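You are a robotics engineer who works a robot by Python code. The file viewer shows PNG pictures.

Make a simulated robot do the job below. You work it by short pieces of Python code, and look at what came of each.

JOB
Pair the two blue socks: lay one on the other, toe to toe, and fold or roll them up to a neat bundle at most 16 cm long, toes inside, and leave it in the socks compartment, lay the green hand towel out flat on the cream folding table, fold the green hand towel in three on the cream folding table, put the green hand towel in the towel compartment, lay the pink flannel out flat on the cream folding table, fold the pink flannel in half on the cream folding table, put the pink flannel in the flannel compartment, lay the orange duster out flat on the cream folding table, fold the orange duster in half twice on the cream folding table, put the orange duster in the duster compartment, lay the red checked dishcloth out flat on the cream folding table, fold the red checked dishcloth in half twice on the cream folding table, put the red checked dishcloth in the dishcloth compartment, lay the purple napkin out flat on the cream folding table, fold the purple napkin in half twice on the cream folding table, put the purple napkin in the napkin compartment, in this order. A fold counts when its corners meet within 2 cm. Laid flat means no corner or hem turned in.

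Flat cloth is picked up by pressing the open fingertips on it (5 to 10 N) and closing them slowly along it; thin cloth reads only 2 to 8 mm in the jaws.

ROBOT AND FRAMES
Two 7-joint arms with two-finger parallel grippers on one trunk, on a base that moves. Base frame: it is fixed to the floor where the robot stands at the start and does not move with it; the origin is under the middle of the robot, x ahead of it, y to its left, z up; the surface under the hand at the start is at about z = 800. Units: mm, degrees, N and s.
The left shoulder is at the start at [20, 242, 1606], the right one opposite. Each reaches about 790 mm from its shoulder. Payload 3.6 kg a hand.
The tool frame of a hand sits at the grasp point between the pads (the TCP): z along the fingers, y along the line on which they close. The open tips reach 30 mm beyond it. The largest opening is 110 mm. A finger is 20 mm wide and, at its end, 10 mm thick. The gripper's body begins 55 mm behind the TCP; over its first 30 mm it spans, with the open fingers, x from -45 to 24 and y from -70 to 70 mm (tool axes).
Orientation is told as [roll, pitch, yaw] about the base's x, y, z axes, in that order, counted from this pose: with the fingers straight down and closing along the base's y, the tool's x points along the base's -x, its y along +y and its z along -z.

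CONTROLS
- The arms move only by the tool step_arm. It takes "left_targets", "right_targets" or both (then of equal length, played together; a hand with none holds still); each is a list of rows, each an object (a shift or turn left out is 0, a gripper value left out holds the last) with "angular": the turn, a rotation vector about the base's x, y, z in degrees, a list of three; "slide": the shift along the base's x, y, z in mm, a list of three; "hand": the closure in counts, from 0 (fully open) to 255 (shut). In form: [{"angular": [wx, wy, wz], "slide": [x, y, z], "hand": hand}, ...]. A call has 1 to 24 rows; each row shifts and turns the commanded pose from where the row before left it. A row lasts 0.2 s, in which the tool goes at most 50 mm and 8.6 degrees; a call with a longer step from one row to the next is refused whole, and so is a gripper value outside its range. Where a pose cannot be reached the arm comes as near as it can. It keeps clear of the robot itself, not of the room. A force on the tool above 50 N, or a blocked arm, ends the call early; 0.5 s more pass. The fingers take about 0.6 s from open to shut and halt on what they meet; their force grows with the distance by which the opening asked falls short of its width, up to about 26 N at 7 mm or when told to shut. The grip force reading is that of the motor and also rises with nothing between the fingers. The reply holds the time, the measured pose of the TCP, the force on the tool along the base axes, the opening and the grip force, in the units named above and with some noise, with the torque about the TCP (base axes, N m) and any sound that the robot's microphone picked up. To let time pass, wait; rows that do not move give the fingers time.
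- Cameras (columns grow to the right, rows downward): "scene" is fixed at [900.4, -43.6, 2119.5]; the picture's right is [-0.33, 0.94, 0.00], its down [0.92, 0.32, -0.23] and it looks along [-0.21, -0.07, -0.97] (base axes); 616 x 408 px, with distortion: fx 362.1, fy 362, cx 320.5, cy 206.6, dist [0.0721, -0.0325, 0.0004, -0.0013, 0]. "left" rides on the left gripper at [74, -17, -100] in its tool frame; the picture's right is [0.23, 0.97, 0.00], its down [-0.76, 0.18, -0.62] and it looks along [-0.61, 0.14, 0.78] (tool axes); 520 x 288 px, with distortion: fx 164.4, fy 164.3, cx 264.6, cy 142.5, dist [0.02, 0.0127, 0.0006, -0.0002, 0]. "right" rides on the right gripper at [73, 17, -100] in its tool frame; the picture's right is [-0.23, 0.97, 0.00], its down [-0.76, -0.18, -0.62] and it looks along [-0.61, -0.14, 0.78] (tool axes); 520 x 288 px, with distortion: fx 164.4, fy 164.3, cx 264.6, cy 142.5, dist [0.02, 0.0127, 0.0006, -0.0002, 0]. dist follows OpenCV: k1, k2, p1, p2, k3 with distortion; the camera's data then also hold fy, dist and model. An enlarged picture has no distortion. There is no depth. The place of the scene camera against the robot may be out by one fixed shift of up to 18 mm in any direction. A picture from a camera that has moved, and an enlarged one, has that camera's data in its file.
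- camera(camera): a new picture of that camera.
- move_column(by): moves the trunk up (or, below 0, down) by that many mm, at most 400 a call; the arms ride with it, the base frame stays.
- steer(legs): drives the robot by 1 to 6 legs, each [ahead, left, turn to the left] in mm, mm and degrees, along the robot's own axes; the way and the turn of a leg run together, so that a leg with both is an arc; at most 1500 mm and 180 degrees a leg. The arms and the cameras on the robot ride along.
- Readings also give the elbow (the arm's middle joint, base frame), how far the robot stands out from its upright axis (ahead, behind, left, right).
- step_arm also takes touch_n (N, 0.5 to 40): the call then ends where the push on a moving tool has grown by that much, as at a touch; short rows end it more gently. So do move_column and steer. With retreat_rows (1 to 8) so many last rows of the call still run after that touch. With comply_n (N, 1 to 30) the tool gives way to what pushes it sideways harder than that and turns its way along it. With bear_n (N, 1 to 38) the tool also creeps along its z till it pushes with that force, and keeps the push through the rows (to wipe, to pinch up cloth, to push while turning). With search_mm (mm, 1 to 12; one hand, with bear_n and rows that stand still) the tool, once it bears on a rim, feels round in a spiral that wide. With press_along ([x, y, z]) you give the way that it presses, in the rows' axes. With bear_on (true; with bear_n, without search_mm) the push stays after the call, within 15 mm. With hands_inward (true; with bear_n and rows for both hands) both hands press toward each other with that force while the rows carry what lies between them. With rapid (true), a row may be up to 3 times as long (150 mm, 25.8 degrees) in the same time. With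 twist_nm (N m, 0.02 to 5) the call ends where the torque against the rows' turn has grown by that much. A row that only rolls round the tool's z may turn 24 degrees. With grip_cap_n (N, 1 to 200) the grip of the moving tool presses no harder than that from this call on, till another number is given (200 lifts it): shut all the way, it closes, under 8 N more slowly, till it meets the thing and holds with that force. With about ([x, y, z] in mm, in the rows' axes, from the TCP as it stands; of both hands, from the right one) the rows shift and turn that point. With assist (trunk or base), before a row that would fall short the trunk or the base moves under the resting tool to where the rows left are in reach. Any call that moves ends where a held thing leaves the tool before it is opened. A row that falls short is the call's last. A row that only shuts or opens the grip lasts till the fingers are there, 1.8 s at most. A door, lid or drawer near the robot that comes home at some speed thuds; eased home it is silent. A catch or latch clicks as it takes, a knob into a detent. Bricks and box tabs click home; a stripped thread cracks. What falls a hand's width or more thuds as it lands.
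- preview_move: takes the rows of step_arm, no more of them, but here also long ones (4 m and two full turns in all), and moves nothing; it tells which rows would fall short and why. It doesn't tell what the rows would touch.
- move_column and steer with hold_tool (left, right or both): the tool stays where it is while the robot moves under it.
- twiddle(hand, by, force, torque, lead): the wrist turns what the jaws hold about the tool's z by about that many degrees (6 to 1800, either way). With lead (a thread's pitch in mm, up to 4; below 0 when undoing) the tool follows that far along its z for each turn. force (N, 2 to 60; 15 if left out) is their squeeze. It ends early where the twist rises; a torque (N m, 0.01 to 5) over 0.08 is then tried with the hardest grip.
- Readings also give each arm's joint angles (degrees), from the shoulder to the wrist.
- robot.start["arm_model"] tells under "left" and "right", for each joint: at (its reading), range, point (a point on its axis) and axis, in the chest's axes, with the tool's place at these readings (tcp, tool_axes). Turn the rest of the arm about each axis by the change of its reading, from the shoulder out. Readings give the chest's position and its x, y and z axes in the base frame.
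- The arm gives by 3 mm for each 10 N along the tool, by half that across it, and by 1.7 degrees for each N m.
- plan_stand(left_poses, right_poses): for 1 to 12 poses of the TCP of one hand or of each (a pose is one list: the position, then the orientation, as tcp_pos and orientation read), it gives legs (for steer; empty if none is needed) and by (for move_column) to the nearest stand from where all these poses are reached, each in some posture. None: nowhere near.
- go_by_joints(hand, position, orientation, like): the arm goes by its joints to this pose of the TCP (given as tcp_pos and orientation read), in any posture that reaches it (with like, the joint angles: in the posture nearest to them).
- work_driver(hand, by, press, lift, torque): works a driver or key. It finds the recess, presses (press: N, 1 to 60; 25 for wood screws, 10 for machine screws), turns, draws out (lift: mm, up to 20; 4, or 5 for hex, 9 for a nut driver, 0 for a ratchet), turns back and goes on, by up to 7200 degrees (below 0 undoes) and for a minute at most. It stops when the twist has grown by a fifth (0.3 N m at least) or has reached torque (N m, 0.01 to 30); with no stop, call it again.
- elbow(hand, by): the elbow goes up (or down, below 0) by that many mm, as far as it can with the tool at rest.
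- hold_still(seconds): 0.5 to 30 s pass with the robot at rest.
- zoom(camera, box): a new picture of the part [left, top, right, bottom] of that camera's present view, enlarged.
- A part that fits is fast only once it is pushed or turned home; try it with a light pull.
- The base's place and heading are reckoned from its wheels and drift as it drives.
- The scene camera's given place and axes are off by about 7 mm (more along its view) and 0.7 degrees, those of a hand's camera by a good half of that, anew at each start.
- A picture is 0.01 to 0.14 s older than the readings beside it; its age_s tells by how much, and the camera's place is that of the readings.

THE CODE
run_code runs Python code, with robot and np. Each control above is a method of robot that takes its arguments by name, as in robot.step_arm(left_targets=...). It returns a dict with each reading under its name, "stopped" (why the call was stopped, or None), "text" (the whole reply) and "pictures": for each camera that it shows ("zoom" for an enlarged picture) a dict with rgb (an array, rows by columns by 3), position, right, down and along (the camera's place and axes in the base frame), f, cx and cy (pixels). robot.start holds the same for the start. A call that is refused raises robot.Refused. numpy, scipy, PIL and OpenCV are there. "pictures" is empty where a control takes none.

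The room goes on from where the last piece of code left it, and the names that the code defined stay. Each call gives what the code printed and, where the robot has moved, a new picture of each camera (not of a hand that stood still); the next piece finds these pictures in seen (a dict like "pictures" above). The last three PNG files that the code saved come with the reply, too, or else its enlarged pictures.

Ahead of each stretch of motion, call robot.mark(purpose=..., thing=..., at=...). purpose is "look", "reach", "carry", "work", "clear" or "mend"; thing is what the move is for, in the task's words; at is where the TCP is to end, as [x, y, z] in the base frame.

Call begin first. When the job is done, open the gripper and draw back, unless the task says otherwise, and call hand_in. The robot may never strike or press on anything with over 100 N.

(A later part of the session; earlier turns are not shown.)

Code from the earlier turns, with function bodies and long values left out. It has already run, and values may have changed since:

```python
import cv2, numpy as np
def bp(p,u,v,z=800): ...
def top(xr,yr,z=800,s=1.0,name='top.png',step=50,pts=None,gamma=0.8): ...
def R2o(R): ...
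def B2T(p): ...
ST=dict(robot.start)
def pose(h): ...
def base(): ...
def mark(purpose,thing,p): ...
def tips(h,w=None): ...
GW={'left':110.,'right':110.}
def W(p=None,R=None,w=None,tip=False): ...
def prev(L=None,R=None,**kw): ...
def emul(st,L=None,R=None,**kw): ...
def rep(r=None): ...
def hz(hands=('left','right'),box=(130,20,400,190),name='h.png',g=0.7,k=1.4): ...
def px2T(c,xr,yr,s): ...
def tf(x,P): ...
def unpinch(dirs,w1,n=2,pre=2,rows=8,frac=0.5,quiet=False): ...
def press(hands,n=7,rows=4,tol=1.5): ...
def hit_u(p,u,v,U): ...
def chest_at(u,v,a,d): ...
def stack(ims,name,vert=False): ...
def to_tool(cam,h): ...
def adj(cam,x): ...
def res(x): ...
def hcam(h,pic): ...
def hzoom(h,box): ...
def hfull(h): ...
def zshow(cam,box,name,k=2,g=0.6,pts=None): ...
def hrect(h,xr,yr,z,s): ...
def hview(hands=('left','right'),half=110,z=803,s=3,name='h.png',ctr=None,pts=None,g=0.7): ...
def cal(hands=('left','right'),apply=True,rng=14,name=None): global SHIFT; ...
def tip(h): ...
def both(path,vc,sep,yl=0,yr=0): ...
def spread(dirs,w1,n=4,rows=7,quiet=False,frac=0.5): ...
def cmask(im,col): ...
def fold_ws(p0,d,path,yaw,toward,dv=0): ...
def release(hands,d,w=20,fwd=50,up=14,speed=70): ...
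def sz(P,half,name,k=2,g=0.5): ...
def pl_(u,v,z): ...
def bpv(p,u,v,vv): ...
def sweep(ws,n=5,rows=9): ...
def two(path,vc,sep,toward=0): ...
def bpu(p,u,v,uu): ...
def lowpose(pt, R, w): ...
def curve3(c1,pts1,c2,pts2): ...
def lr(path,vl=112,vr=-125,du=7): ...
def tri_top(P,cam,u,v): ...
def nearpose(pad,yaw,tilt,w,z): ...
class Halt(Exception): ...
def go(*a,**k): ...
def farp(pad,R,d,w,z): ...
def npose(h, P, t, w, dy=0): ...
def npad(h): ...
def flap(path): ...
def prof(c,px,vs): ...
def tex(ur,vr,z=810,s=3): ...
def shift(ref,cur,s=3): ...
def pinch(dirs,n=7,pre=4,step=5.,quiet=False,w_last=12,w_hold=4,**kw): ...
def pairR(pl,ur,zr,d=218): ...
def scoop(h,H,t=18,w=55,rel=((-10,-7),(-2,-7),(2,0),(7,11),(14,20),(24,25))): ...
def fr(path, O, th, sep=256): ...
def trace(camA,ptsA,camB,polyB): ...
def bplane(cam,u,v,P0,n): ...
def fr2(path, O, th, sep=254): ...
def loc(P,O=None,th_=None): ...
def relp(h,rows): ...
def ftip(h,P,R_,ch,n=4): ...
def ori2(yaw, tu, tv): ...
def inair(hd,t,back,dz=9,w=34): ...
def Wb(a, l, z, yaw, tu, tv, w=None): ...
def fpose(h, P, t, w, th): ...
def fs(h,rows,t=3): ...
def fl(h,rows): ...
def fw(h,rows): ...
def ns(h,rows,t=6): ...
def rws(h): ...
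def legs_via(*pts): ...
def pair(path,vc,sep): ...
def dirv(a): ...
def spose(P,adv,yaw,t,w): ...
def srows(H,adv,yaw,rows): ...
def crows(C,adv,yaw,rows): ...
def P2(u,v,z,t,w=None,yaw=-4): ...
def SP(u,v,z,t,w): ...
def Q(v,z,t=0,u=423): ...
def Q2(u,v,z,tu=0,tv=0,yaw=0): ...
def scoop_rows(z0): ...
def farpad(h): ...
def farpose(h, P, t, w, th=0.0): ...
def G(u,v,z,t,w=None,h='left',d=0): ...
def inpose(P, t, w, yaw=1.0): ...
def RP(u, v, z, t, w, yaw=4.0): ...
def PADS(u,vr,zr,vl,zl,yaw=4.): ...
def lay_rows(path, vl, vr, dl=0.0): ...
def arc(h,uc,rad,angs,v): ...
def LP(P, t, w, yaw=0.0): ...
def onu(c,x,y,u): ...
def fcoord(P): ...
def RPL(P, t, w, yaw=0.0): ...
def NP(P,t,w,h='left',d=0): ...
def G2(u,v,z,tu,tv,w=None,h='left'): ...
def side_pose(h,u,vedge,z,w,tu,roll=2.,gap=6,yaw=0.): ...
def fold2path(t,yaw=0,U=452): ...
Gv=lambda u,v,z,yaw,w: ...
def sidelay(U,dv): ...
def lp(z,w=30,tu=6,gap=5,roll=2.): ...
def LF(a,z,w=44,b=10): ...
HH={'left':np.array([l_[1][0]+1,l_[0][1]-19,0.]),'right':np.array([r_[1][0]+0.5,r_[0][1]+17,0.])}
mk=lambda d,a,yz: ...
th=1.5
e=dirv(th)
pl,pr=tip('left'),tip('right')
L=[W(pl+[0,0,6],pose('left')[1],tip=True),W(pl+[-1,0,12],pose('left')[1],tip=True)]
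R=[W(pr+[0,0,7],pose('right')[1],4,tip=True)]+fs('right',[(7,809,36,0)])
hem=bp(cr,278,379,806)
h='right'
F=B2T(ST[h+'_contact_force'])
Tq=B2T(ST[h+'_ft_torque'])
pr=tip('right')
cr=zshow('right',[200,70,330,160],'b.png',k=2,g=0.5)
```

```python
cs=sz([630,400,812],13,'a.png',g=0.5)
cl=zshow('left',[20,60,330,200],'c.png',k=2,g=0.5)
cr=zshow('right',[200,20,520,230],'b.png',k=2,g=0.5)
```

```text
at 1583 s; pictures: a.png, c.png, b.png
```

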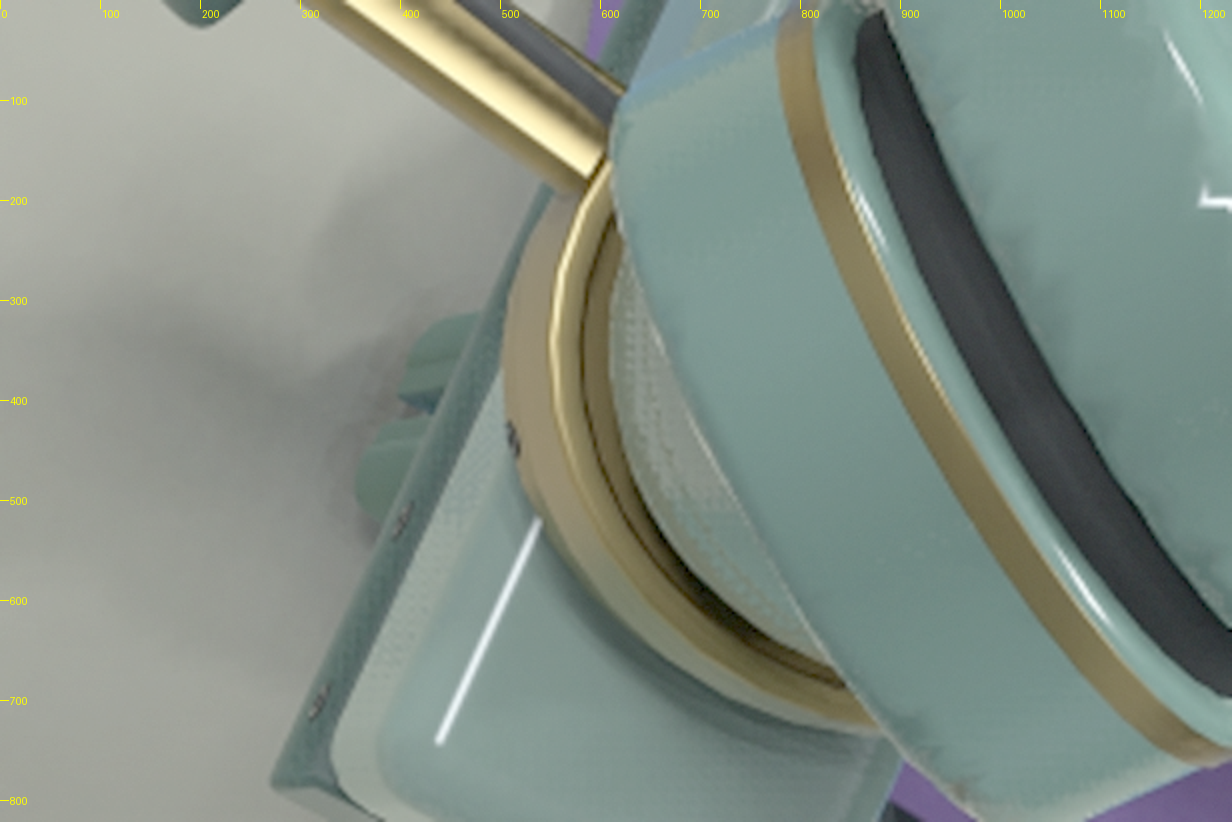

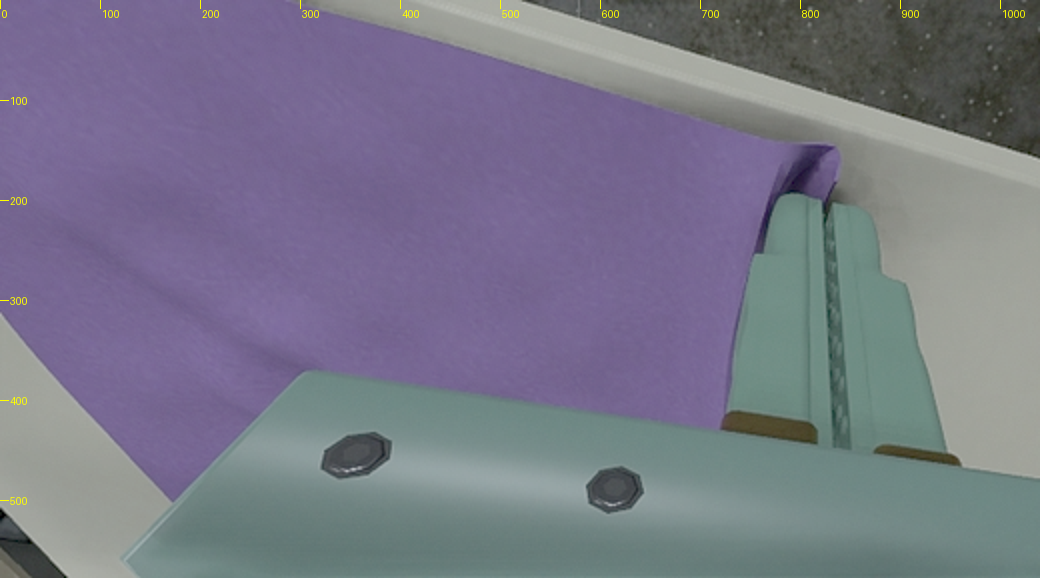

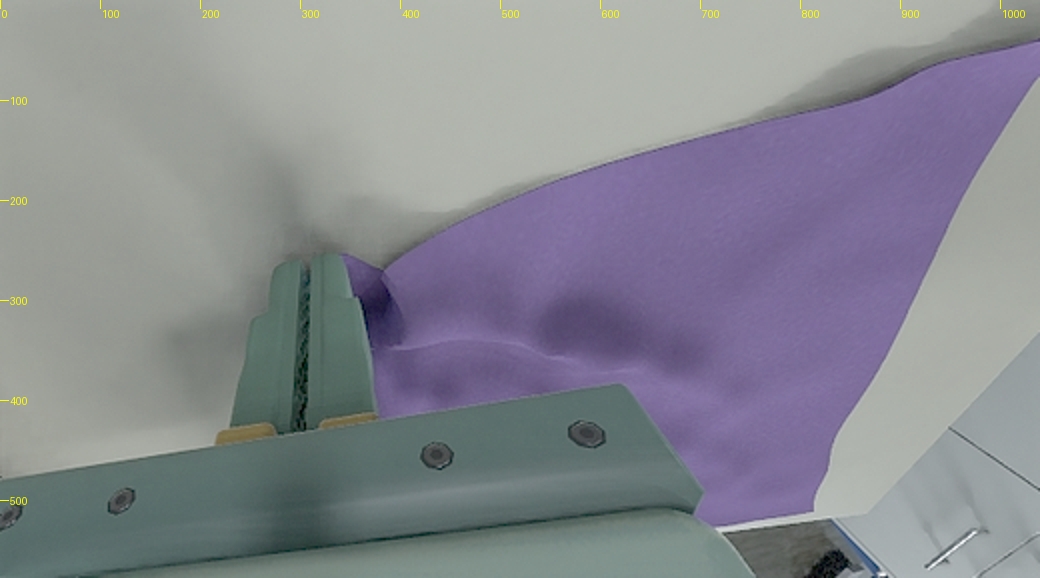

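```python
L=[G(632,610,822,3),G(640,611,836,8)];R=[G(643,383,822,3,h='right'),G(648,380,836,8,h='right')]
print(prev(L,R)[1][:200])
mark('work','purple napkin',L[-1][0])
try: go(L,R,speed=50)
except Halt as ex: print('halt',ex)
cl=zshow('left',[180,50,340,160],'c.png',k=2,g=0.5)
cr=zshow('right',[200,60,360,170],'b.png',k=2,g=0.5)
top((330,720),(300,700),802,2.4,'a.png',gamma=0.6);
```

```text
every row is in reach
L [635.4 612.6 864.5] [  8.1  -0.1 -90.1] w 1.2 gf 25.7 F [-0.6 -0.8  0. ] elb [ 365.  776. 1052.] q [  85   12  -71   54   96 -104  -18]
R [642.3 381.7 865.1] [-7.7 -0.4 89.8] w 1.8 gf 8.4 F [-0.1  0.9  0. ] elb [ 366.  236. 1026.] q [  78    7  -52   52   83 -114  -19]
t 1584.5 base [-23.6 492.    0.8] chest [  49.7  491.5 1132.3] bow 11.6 [-245.0, 518.0]
at 1585 s; pictures: scene, right, left, c.png, b.png, a.png
```

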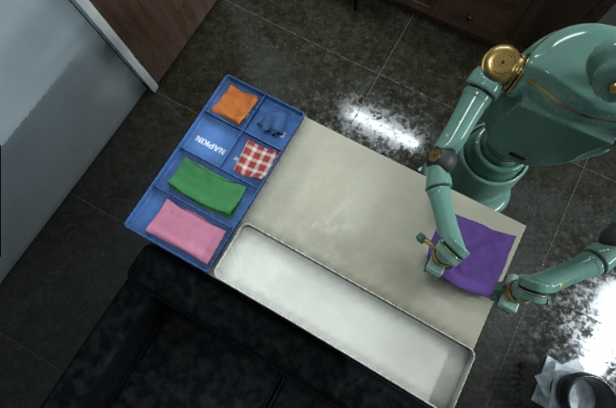

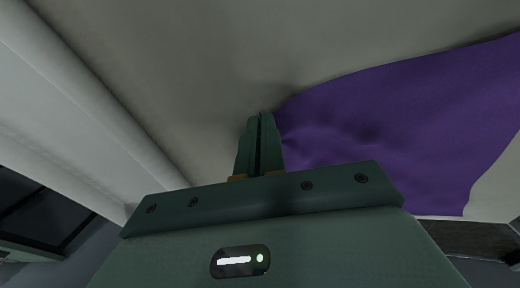

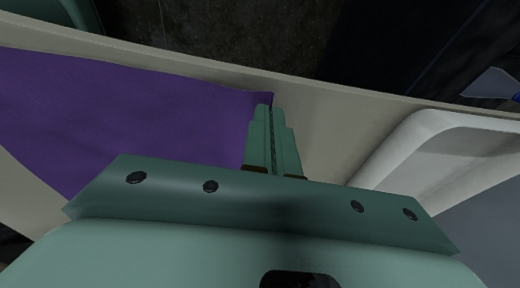

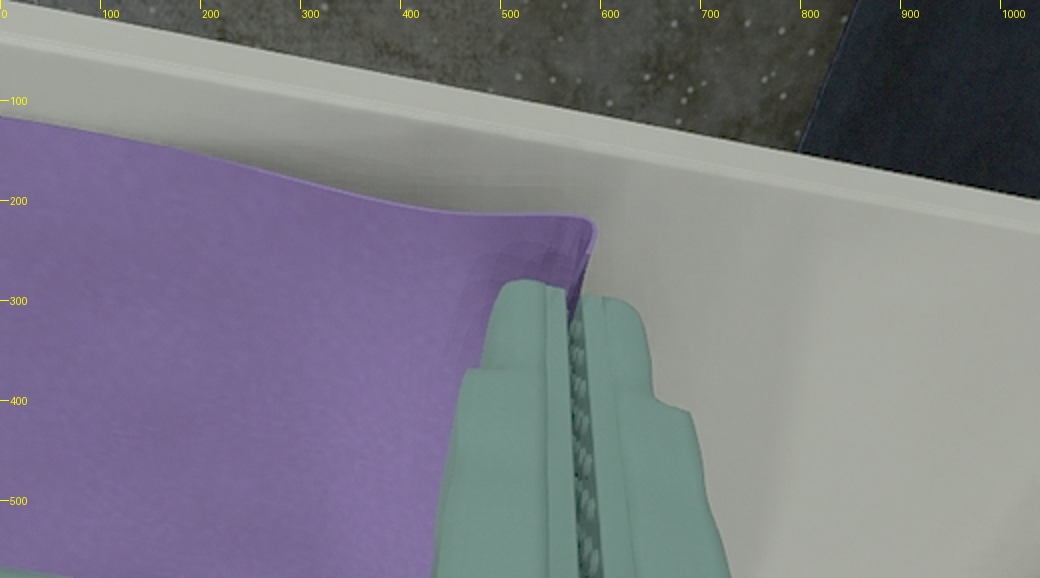

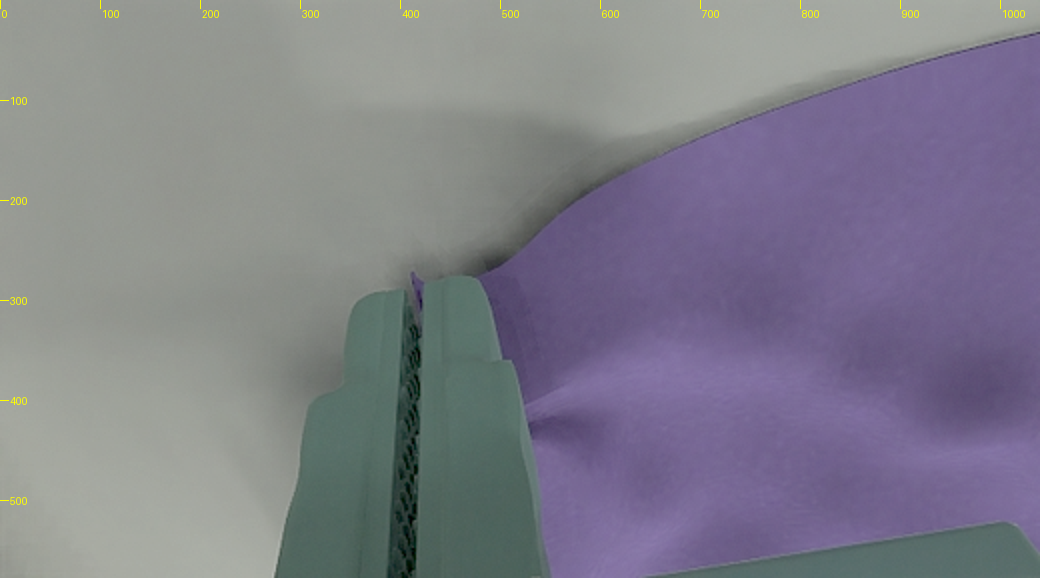

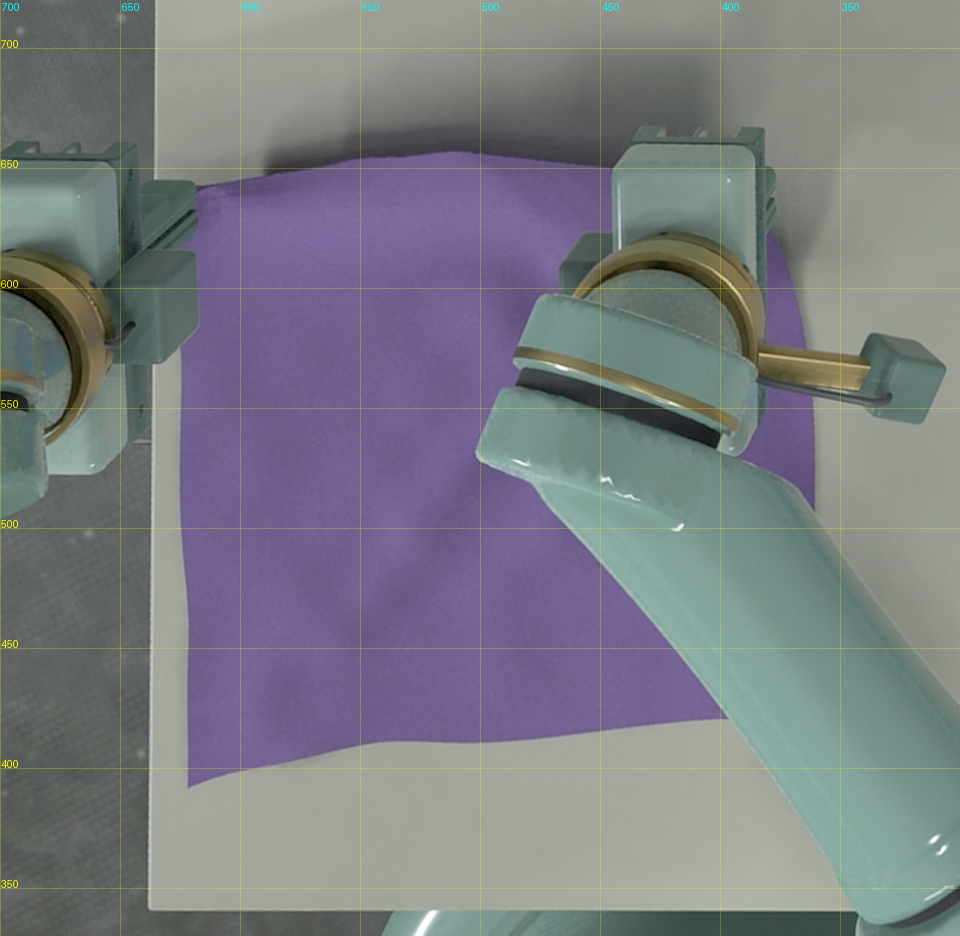

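```python
import time
print(base(), tip('left'), tip('right'), GW)
```

```text
[-23.6 492.    0.8] [639.6 612.5 834.8] [646.3 381.9 835.4] {'left': 0, 'right': 0}
at 1585 s; pictures: none, as the robot has not moved
```

```python
top((300,760),(250,720),801,2.0,'top.png',gamma=0.6)
zshow('left',[0,0,520,288],'l.png',k=2,g=0.7)
zshow('right',[0,0,520,288],'r.png',k=2,g=0.7);
```

```text
at 1585 s; pictures: top.png, l.png, r.png
```

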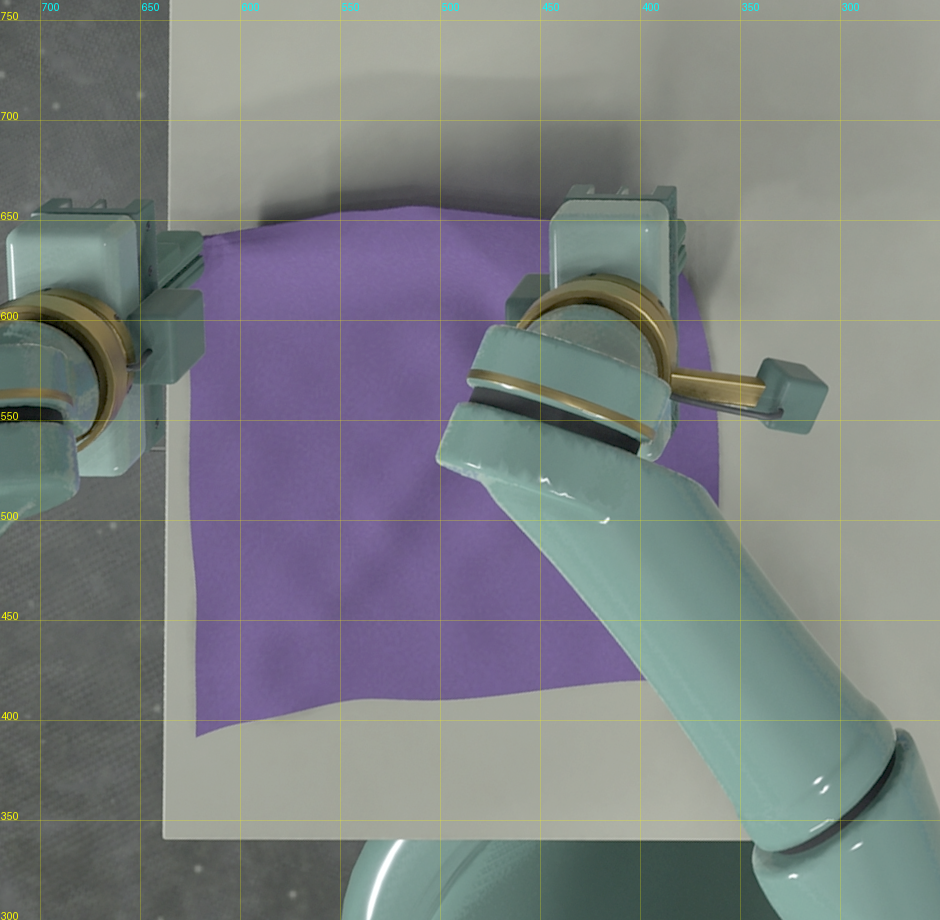

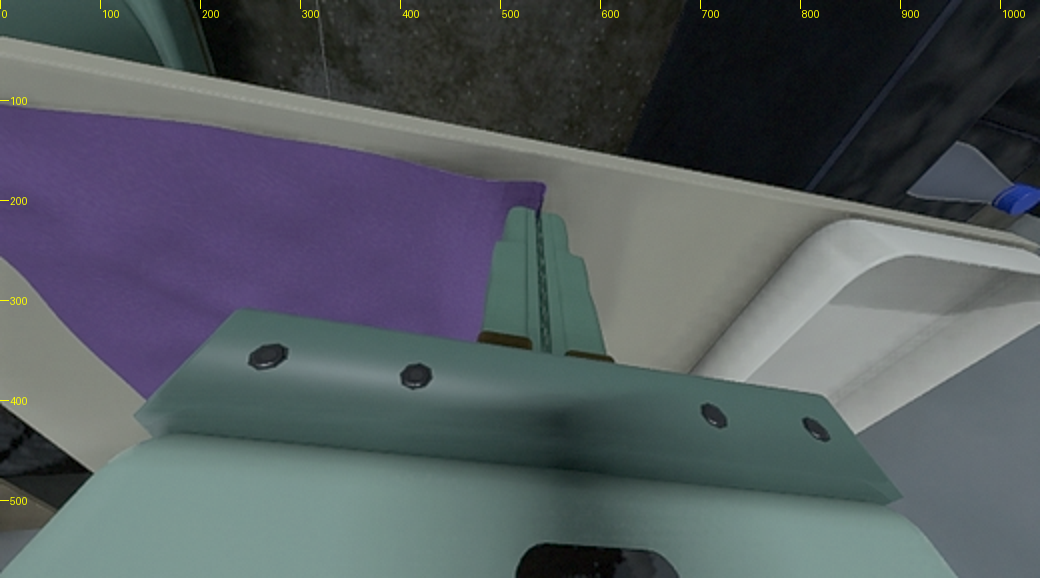

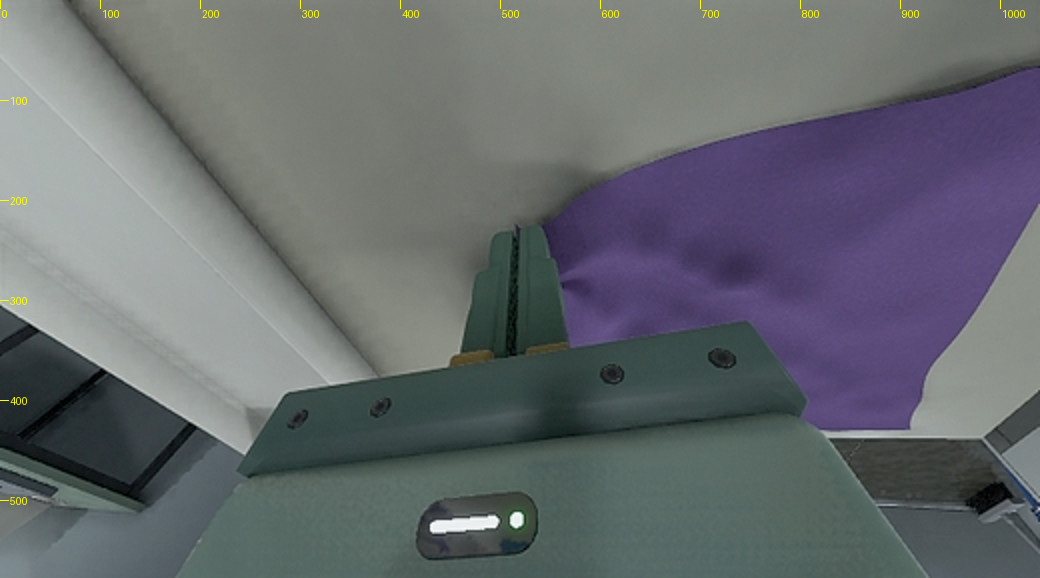

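```python
print(R2o(pose('left')[1]),R2o(pose('right')[1]))
for t in (14,20,26):
    L=[G(672,614,830,t,None,'left')];R=[G(678,378,830,t,None,'right')]
    print(t,prev(L,R))
```

```text
[  8.1  -0.1 -90.1] [-7.7 -0.4 89.8]
14 (1, 'every row is in reach')
20 (3, 'every row is in reach')
26 (4, 'every row is in reach')
at 1585 s; pictures: scene
```

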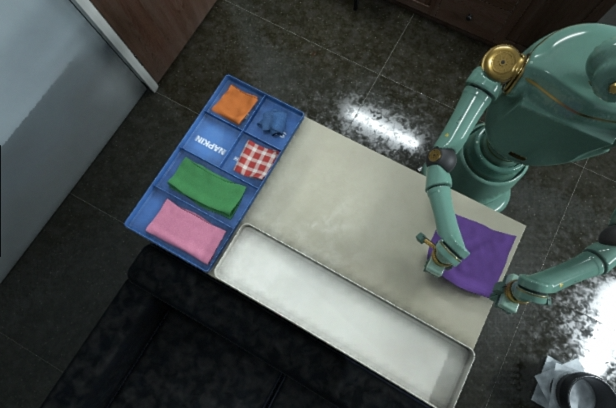

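```python
mark('work','purple napkin',(672,614,830))
L=[G(672,614,830,16,None,'left')];R=[G(680,378,830,16,None,'right')]
go(L,R,speed=50)
top((300,760),(250,720),801,2.0,'top.png',gamma=0.6)
zshow('left',[0,0,520,288],'l.png',k=2,g=0.7)
zshow('right',[0,0,520,288],'r.png',k=2,g=0.7);
```

```text
L [663.8 613.4 859.8] [ 15.8   0.  -90. ] w 1.2 gf 26.0 F [ 0.2 -1.2  0.4] elb [ 366.  767. 1048.] q [ 85  11 -72  52  86 -94 -23]
R [672.  377.2 858.7] [-16.1   0.5  89.9] w 1.8 gf 8.3 F [ 0.2  0.9 -0.1] elb [ 366.  242. 1021.] q [  79    6  -54   49   73 -102  -26]
t 1586.1 base [-23.6 492.    0.8] chest [  49.7  491.5 1132.3] bow 11.6 [-245.0, 518.0]
at 1586 s; pictures: scene, right, left, top.png, l.png, r.png
```

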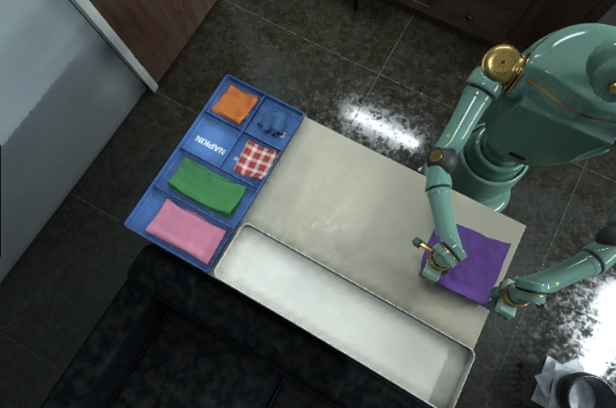

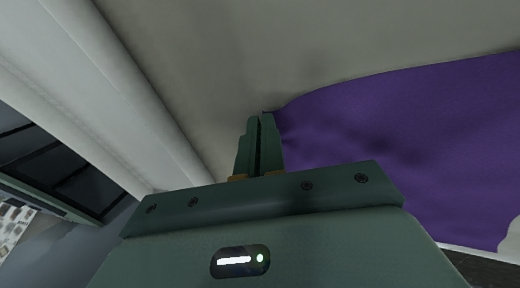

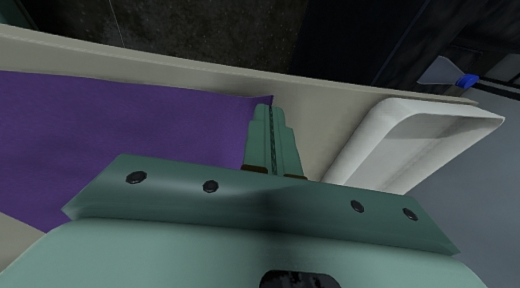

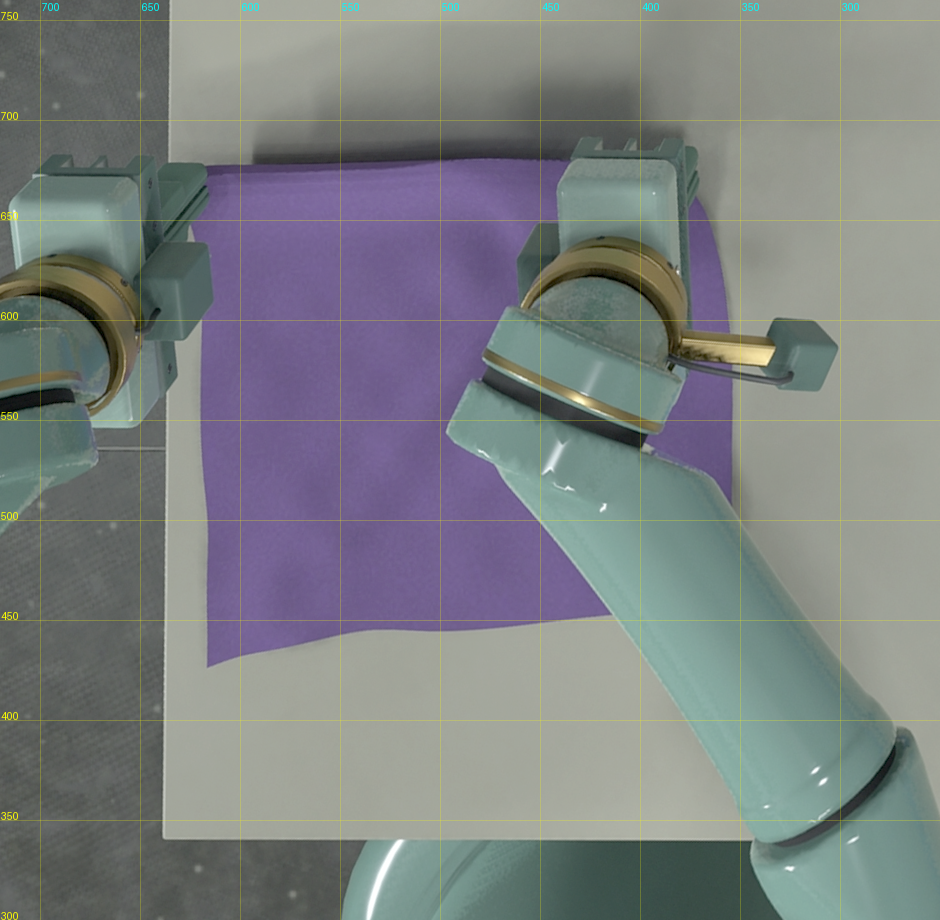

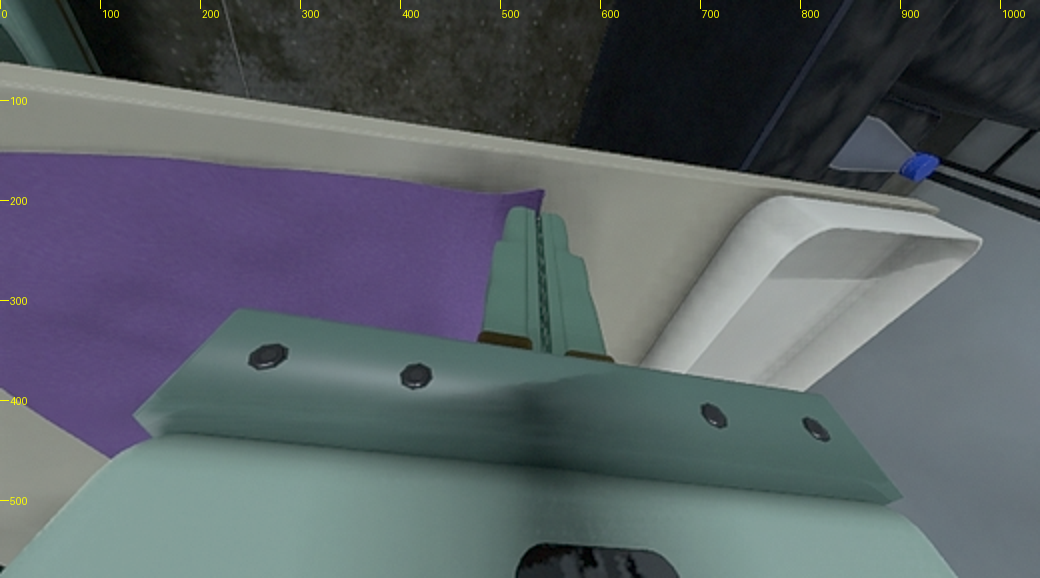

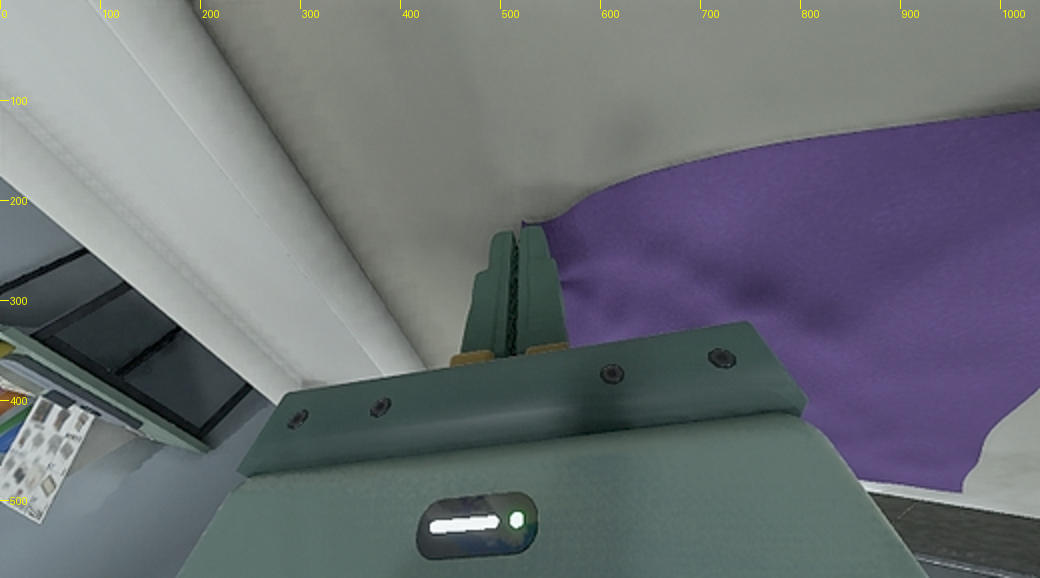

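```python
mark('work','purple napkin',(488,599,840))
L=[G(u,v,z,t,None,'left') for u,v,z,t in [(645,611,852,19),(605,607,876,24),(568,604,885,33),(526,601,864,40),(490,599,841,44)]]
R=[G(u,v,z,t,None,'right') for u,v,z,t in [(656,376,850,19),(620,372,872,24),(587,369,880,33),(549,366,861,40),(516,364,840,44)]]
print(prev(L,R,speed=110))
go(L,R,speed=110)
top((300,760),(250,720),801,2.0,'top.png',gamma=0.6)
zl=zshow('left',[0,0,520,288],'l.png',k=2,g=0.7)
zr=zshow('right',[0,0,520,288],'r.png',k=2,g=0.7);
```

```text
(12, 'every row is in reach')
L [468.6 600.4 864. ] [ 44.3  -0.4 -90. ] w 1.2 gf 26.0 F [ 0.3 -1.1 -0.3] elb [304. 890. 997.] q [  72   34  -86  125   55 -111   33]
R [497.9 365.5 862.4] [-44.   -0.1  90. ] w 1.8 gf 7.6 F [ 1.   0.7 -0.1] elb [261. 101. 931.] q [  53   33  -62  122   49 -112   13]
t 1589.6 base [-23.6 492.    0.8] chest [  49.2  489.6 1131.9] bow 11.6 [-245.0, 518.0]
at 1590 s; pictures: scene, right, left, top.png, l.png, r.png
```

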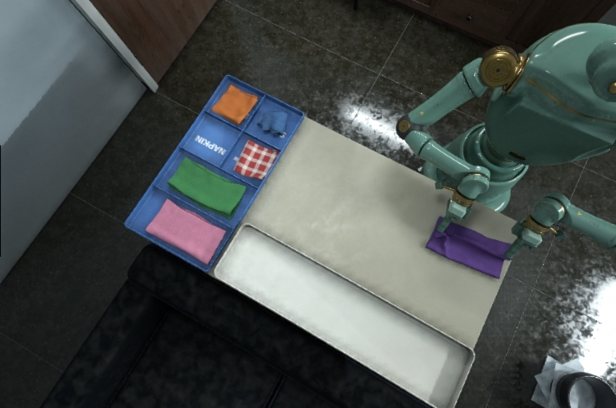

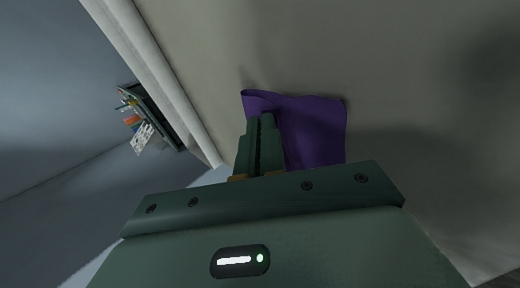

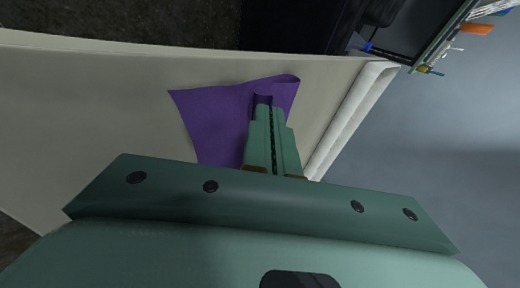

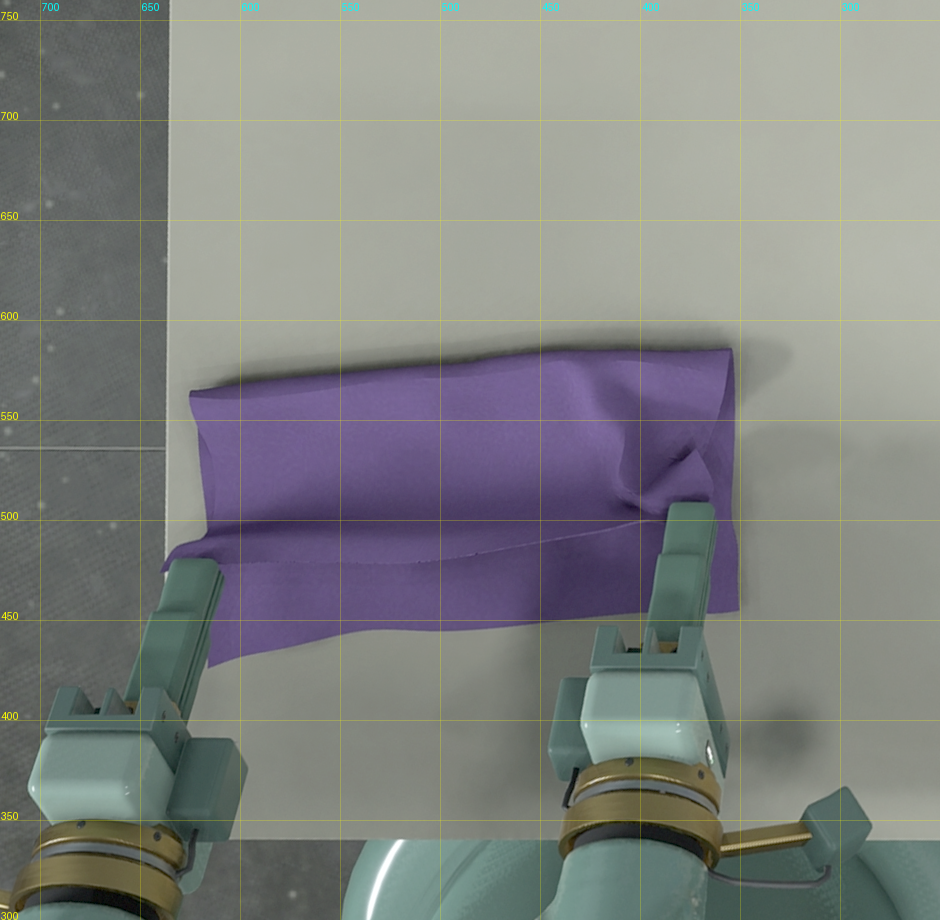

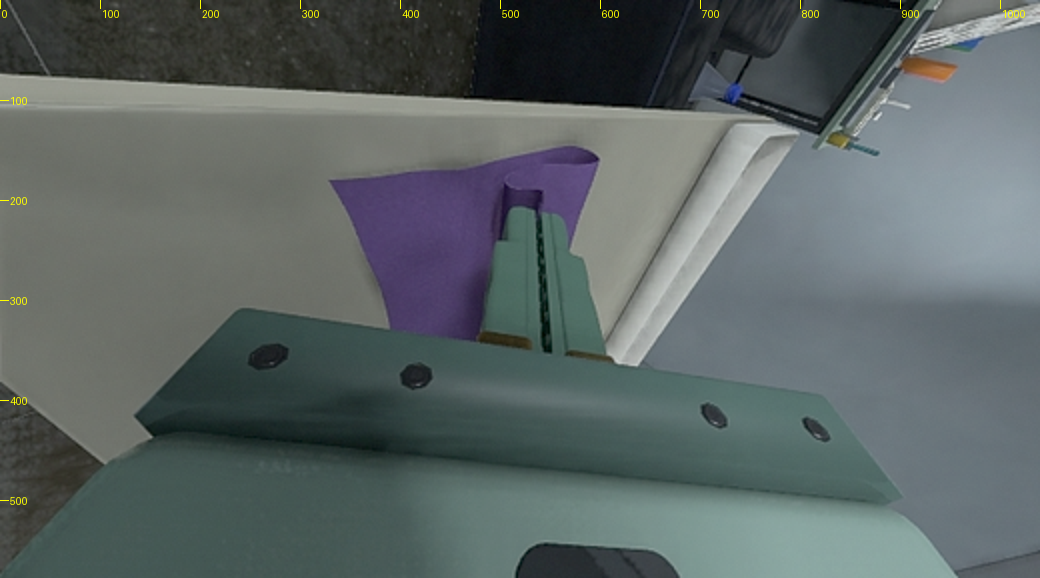

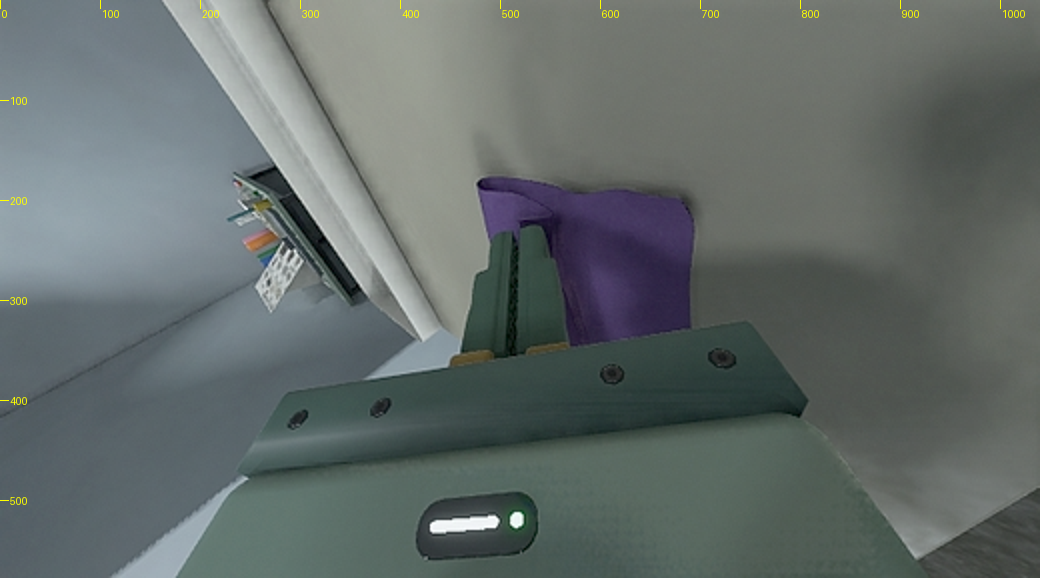

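```python
z1=zshow('right',[225,70,365,150],'r.png',k=2,g=0.6)
z2=sz([510,385,810],16,'s.png',k=2,g=0.5)
z3=zshow('left',[155,55,315,145],'l.png',k=2,g=0.6)
print(bp(zl,330,181,801),bp(zr,690,200,802),bp(zr,693,215,802))
```

```text
[427.2 614.  801. ] [462.5 351.  802. ] [461.  357.1 802. ]
at 1590 s; pictures: r.png, s.png, l.png
```

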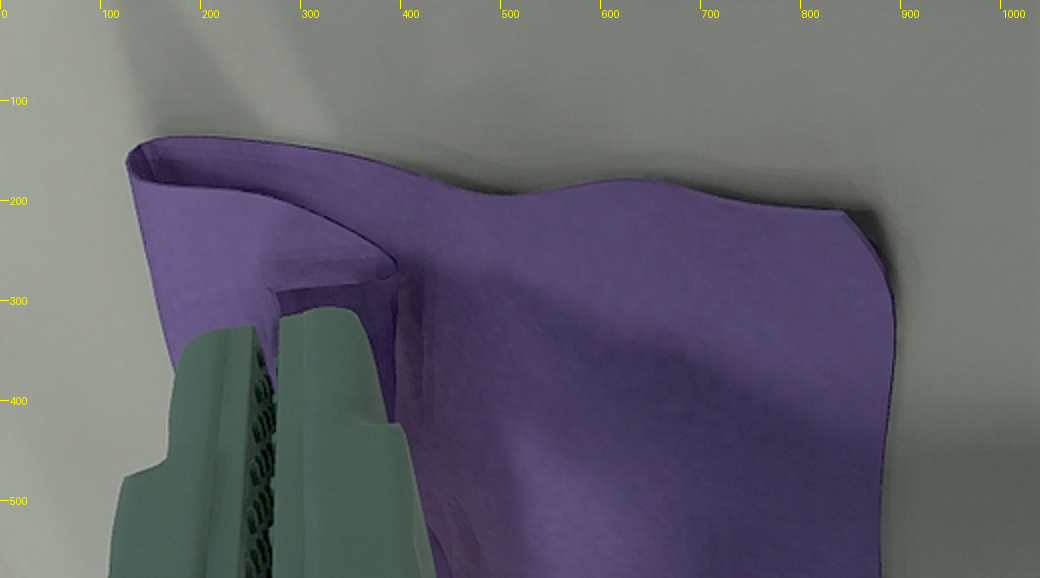

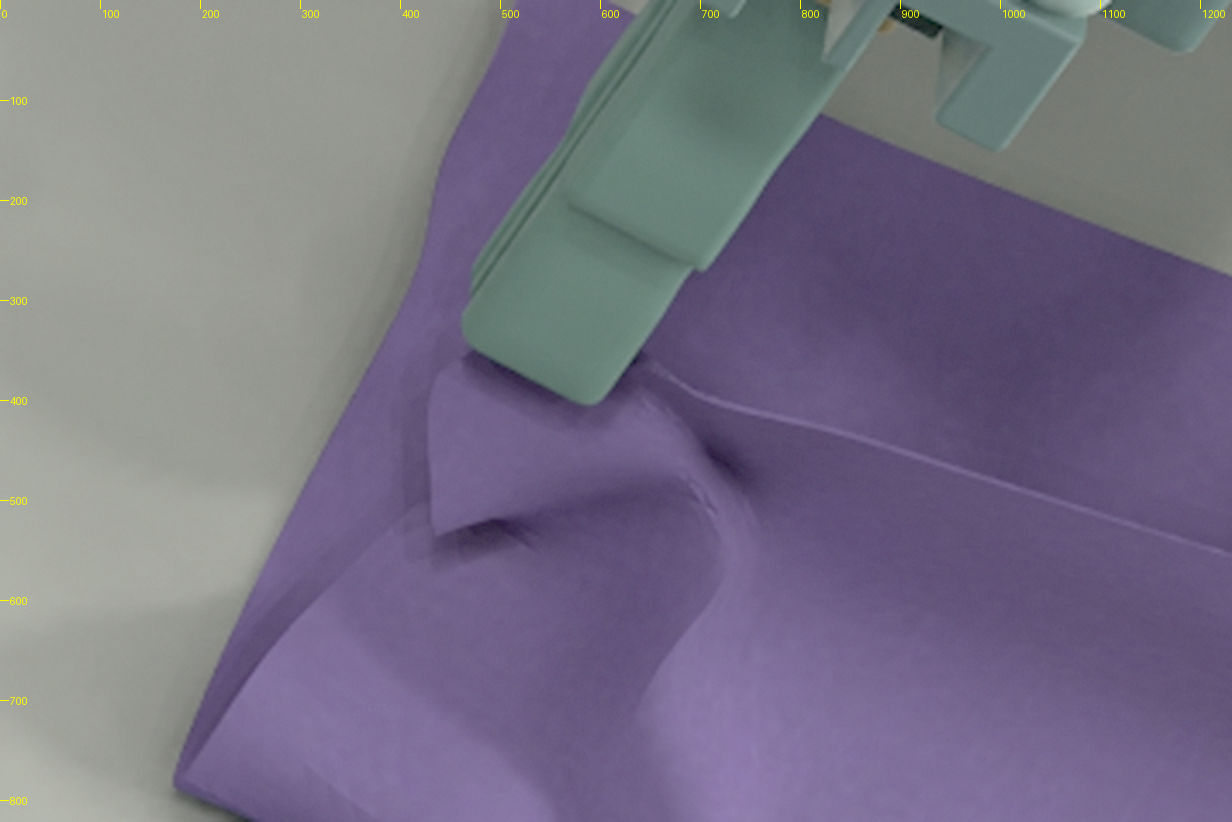

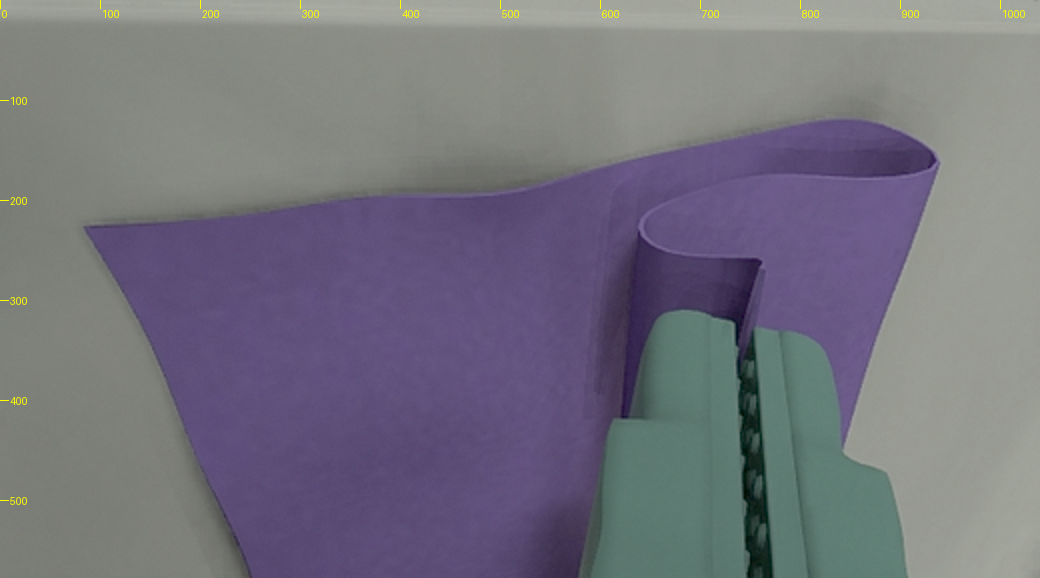

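```python
mark('work','purple napkin',(441,597,820))
L=[G(u,v,z,t,None,'left') for u,v,z,t in [(462,598,828,45),(441,597,820,45)]]
R=[G(u,v,z,t,None,'right') for u,v,z,t in [(490,362,828,45),(470,360,820,45)]]
print(prev(L,R,speed=70))
go(L,R,speed=70)
top((380,640),(300,680),801,3.0,'top.png',gamma=0.6)
z1=zshow('right',[205,60,365,150],'r.png',k=2,g=0.6)
z3=zshow('left',[195,50,355,140],'l.png',k=2,g=0.6)
```

```text
(5, 'every row is in reach')
L [420.2 594.7 839.4] [ 44.8   0.3 -90. ] w 1.2 gf 25.6 F [ 0.6 -1.5  0.6] elb [289. 885. 969.] q [  66   34  -90  131   51 -120   41]
R [447.2 357.8 842.3] [-45.1  -0.4  90.3] w 1.8 gf 7.5 F [-0.4  2.  -0.7] elb [237.  83. 919.] q [  47   37  -65  131   42 -113   19]
t 1591.1 base [-23.6 492.    0.8] chest [  49.5  491.1 1131.8] bow 11.6 [-245.0, 518.0]
at 1591 s; pictures: scene, right, left, top.png, r.png, l.png
```

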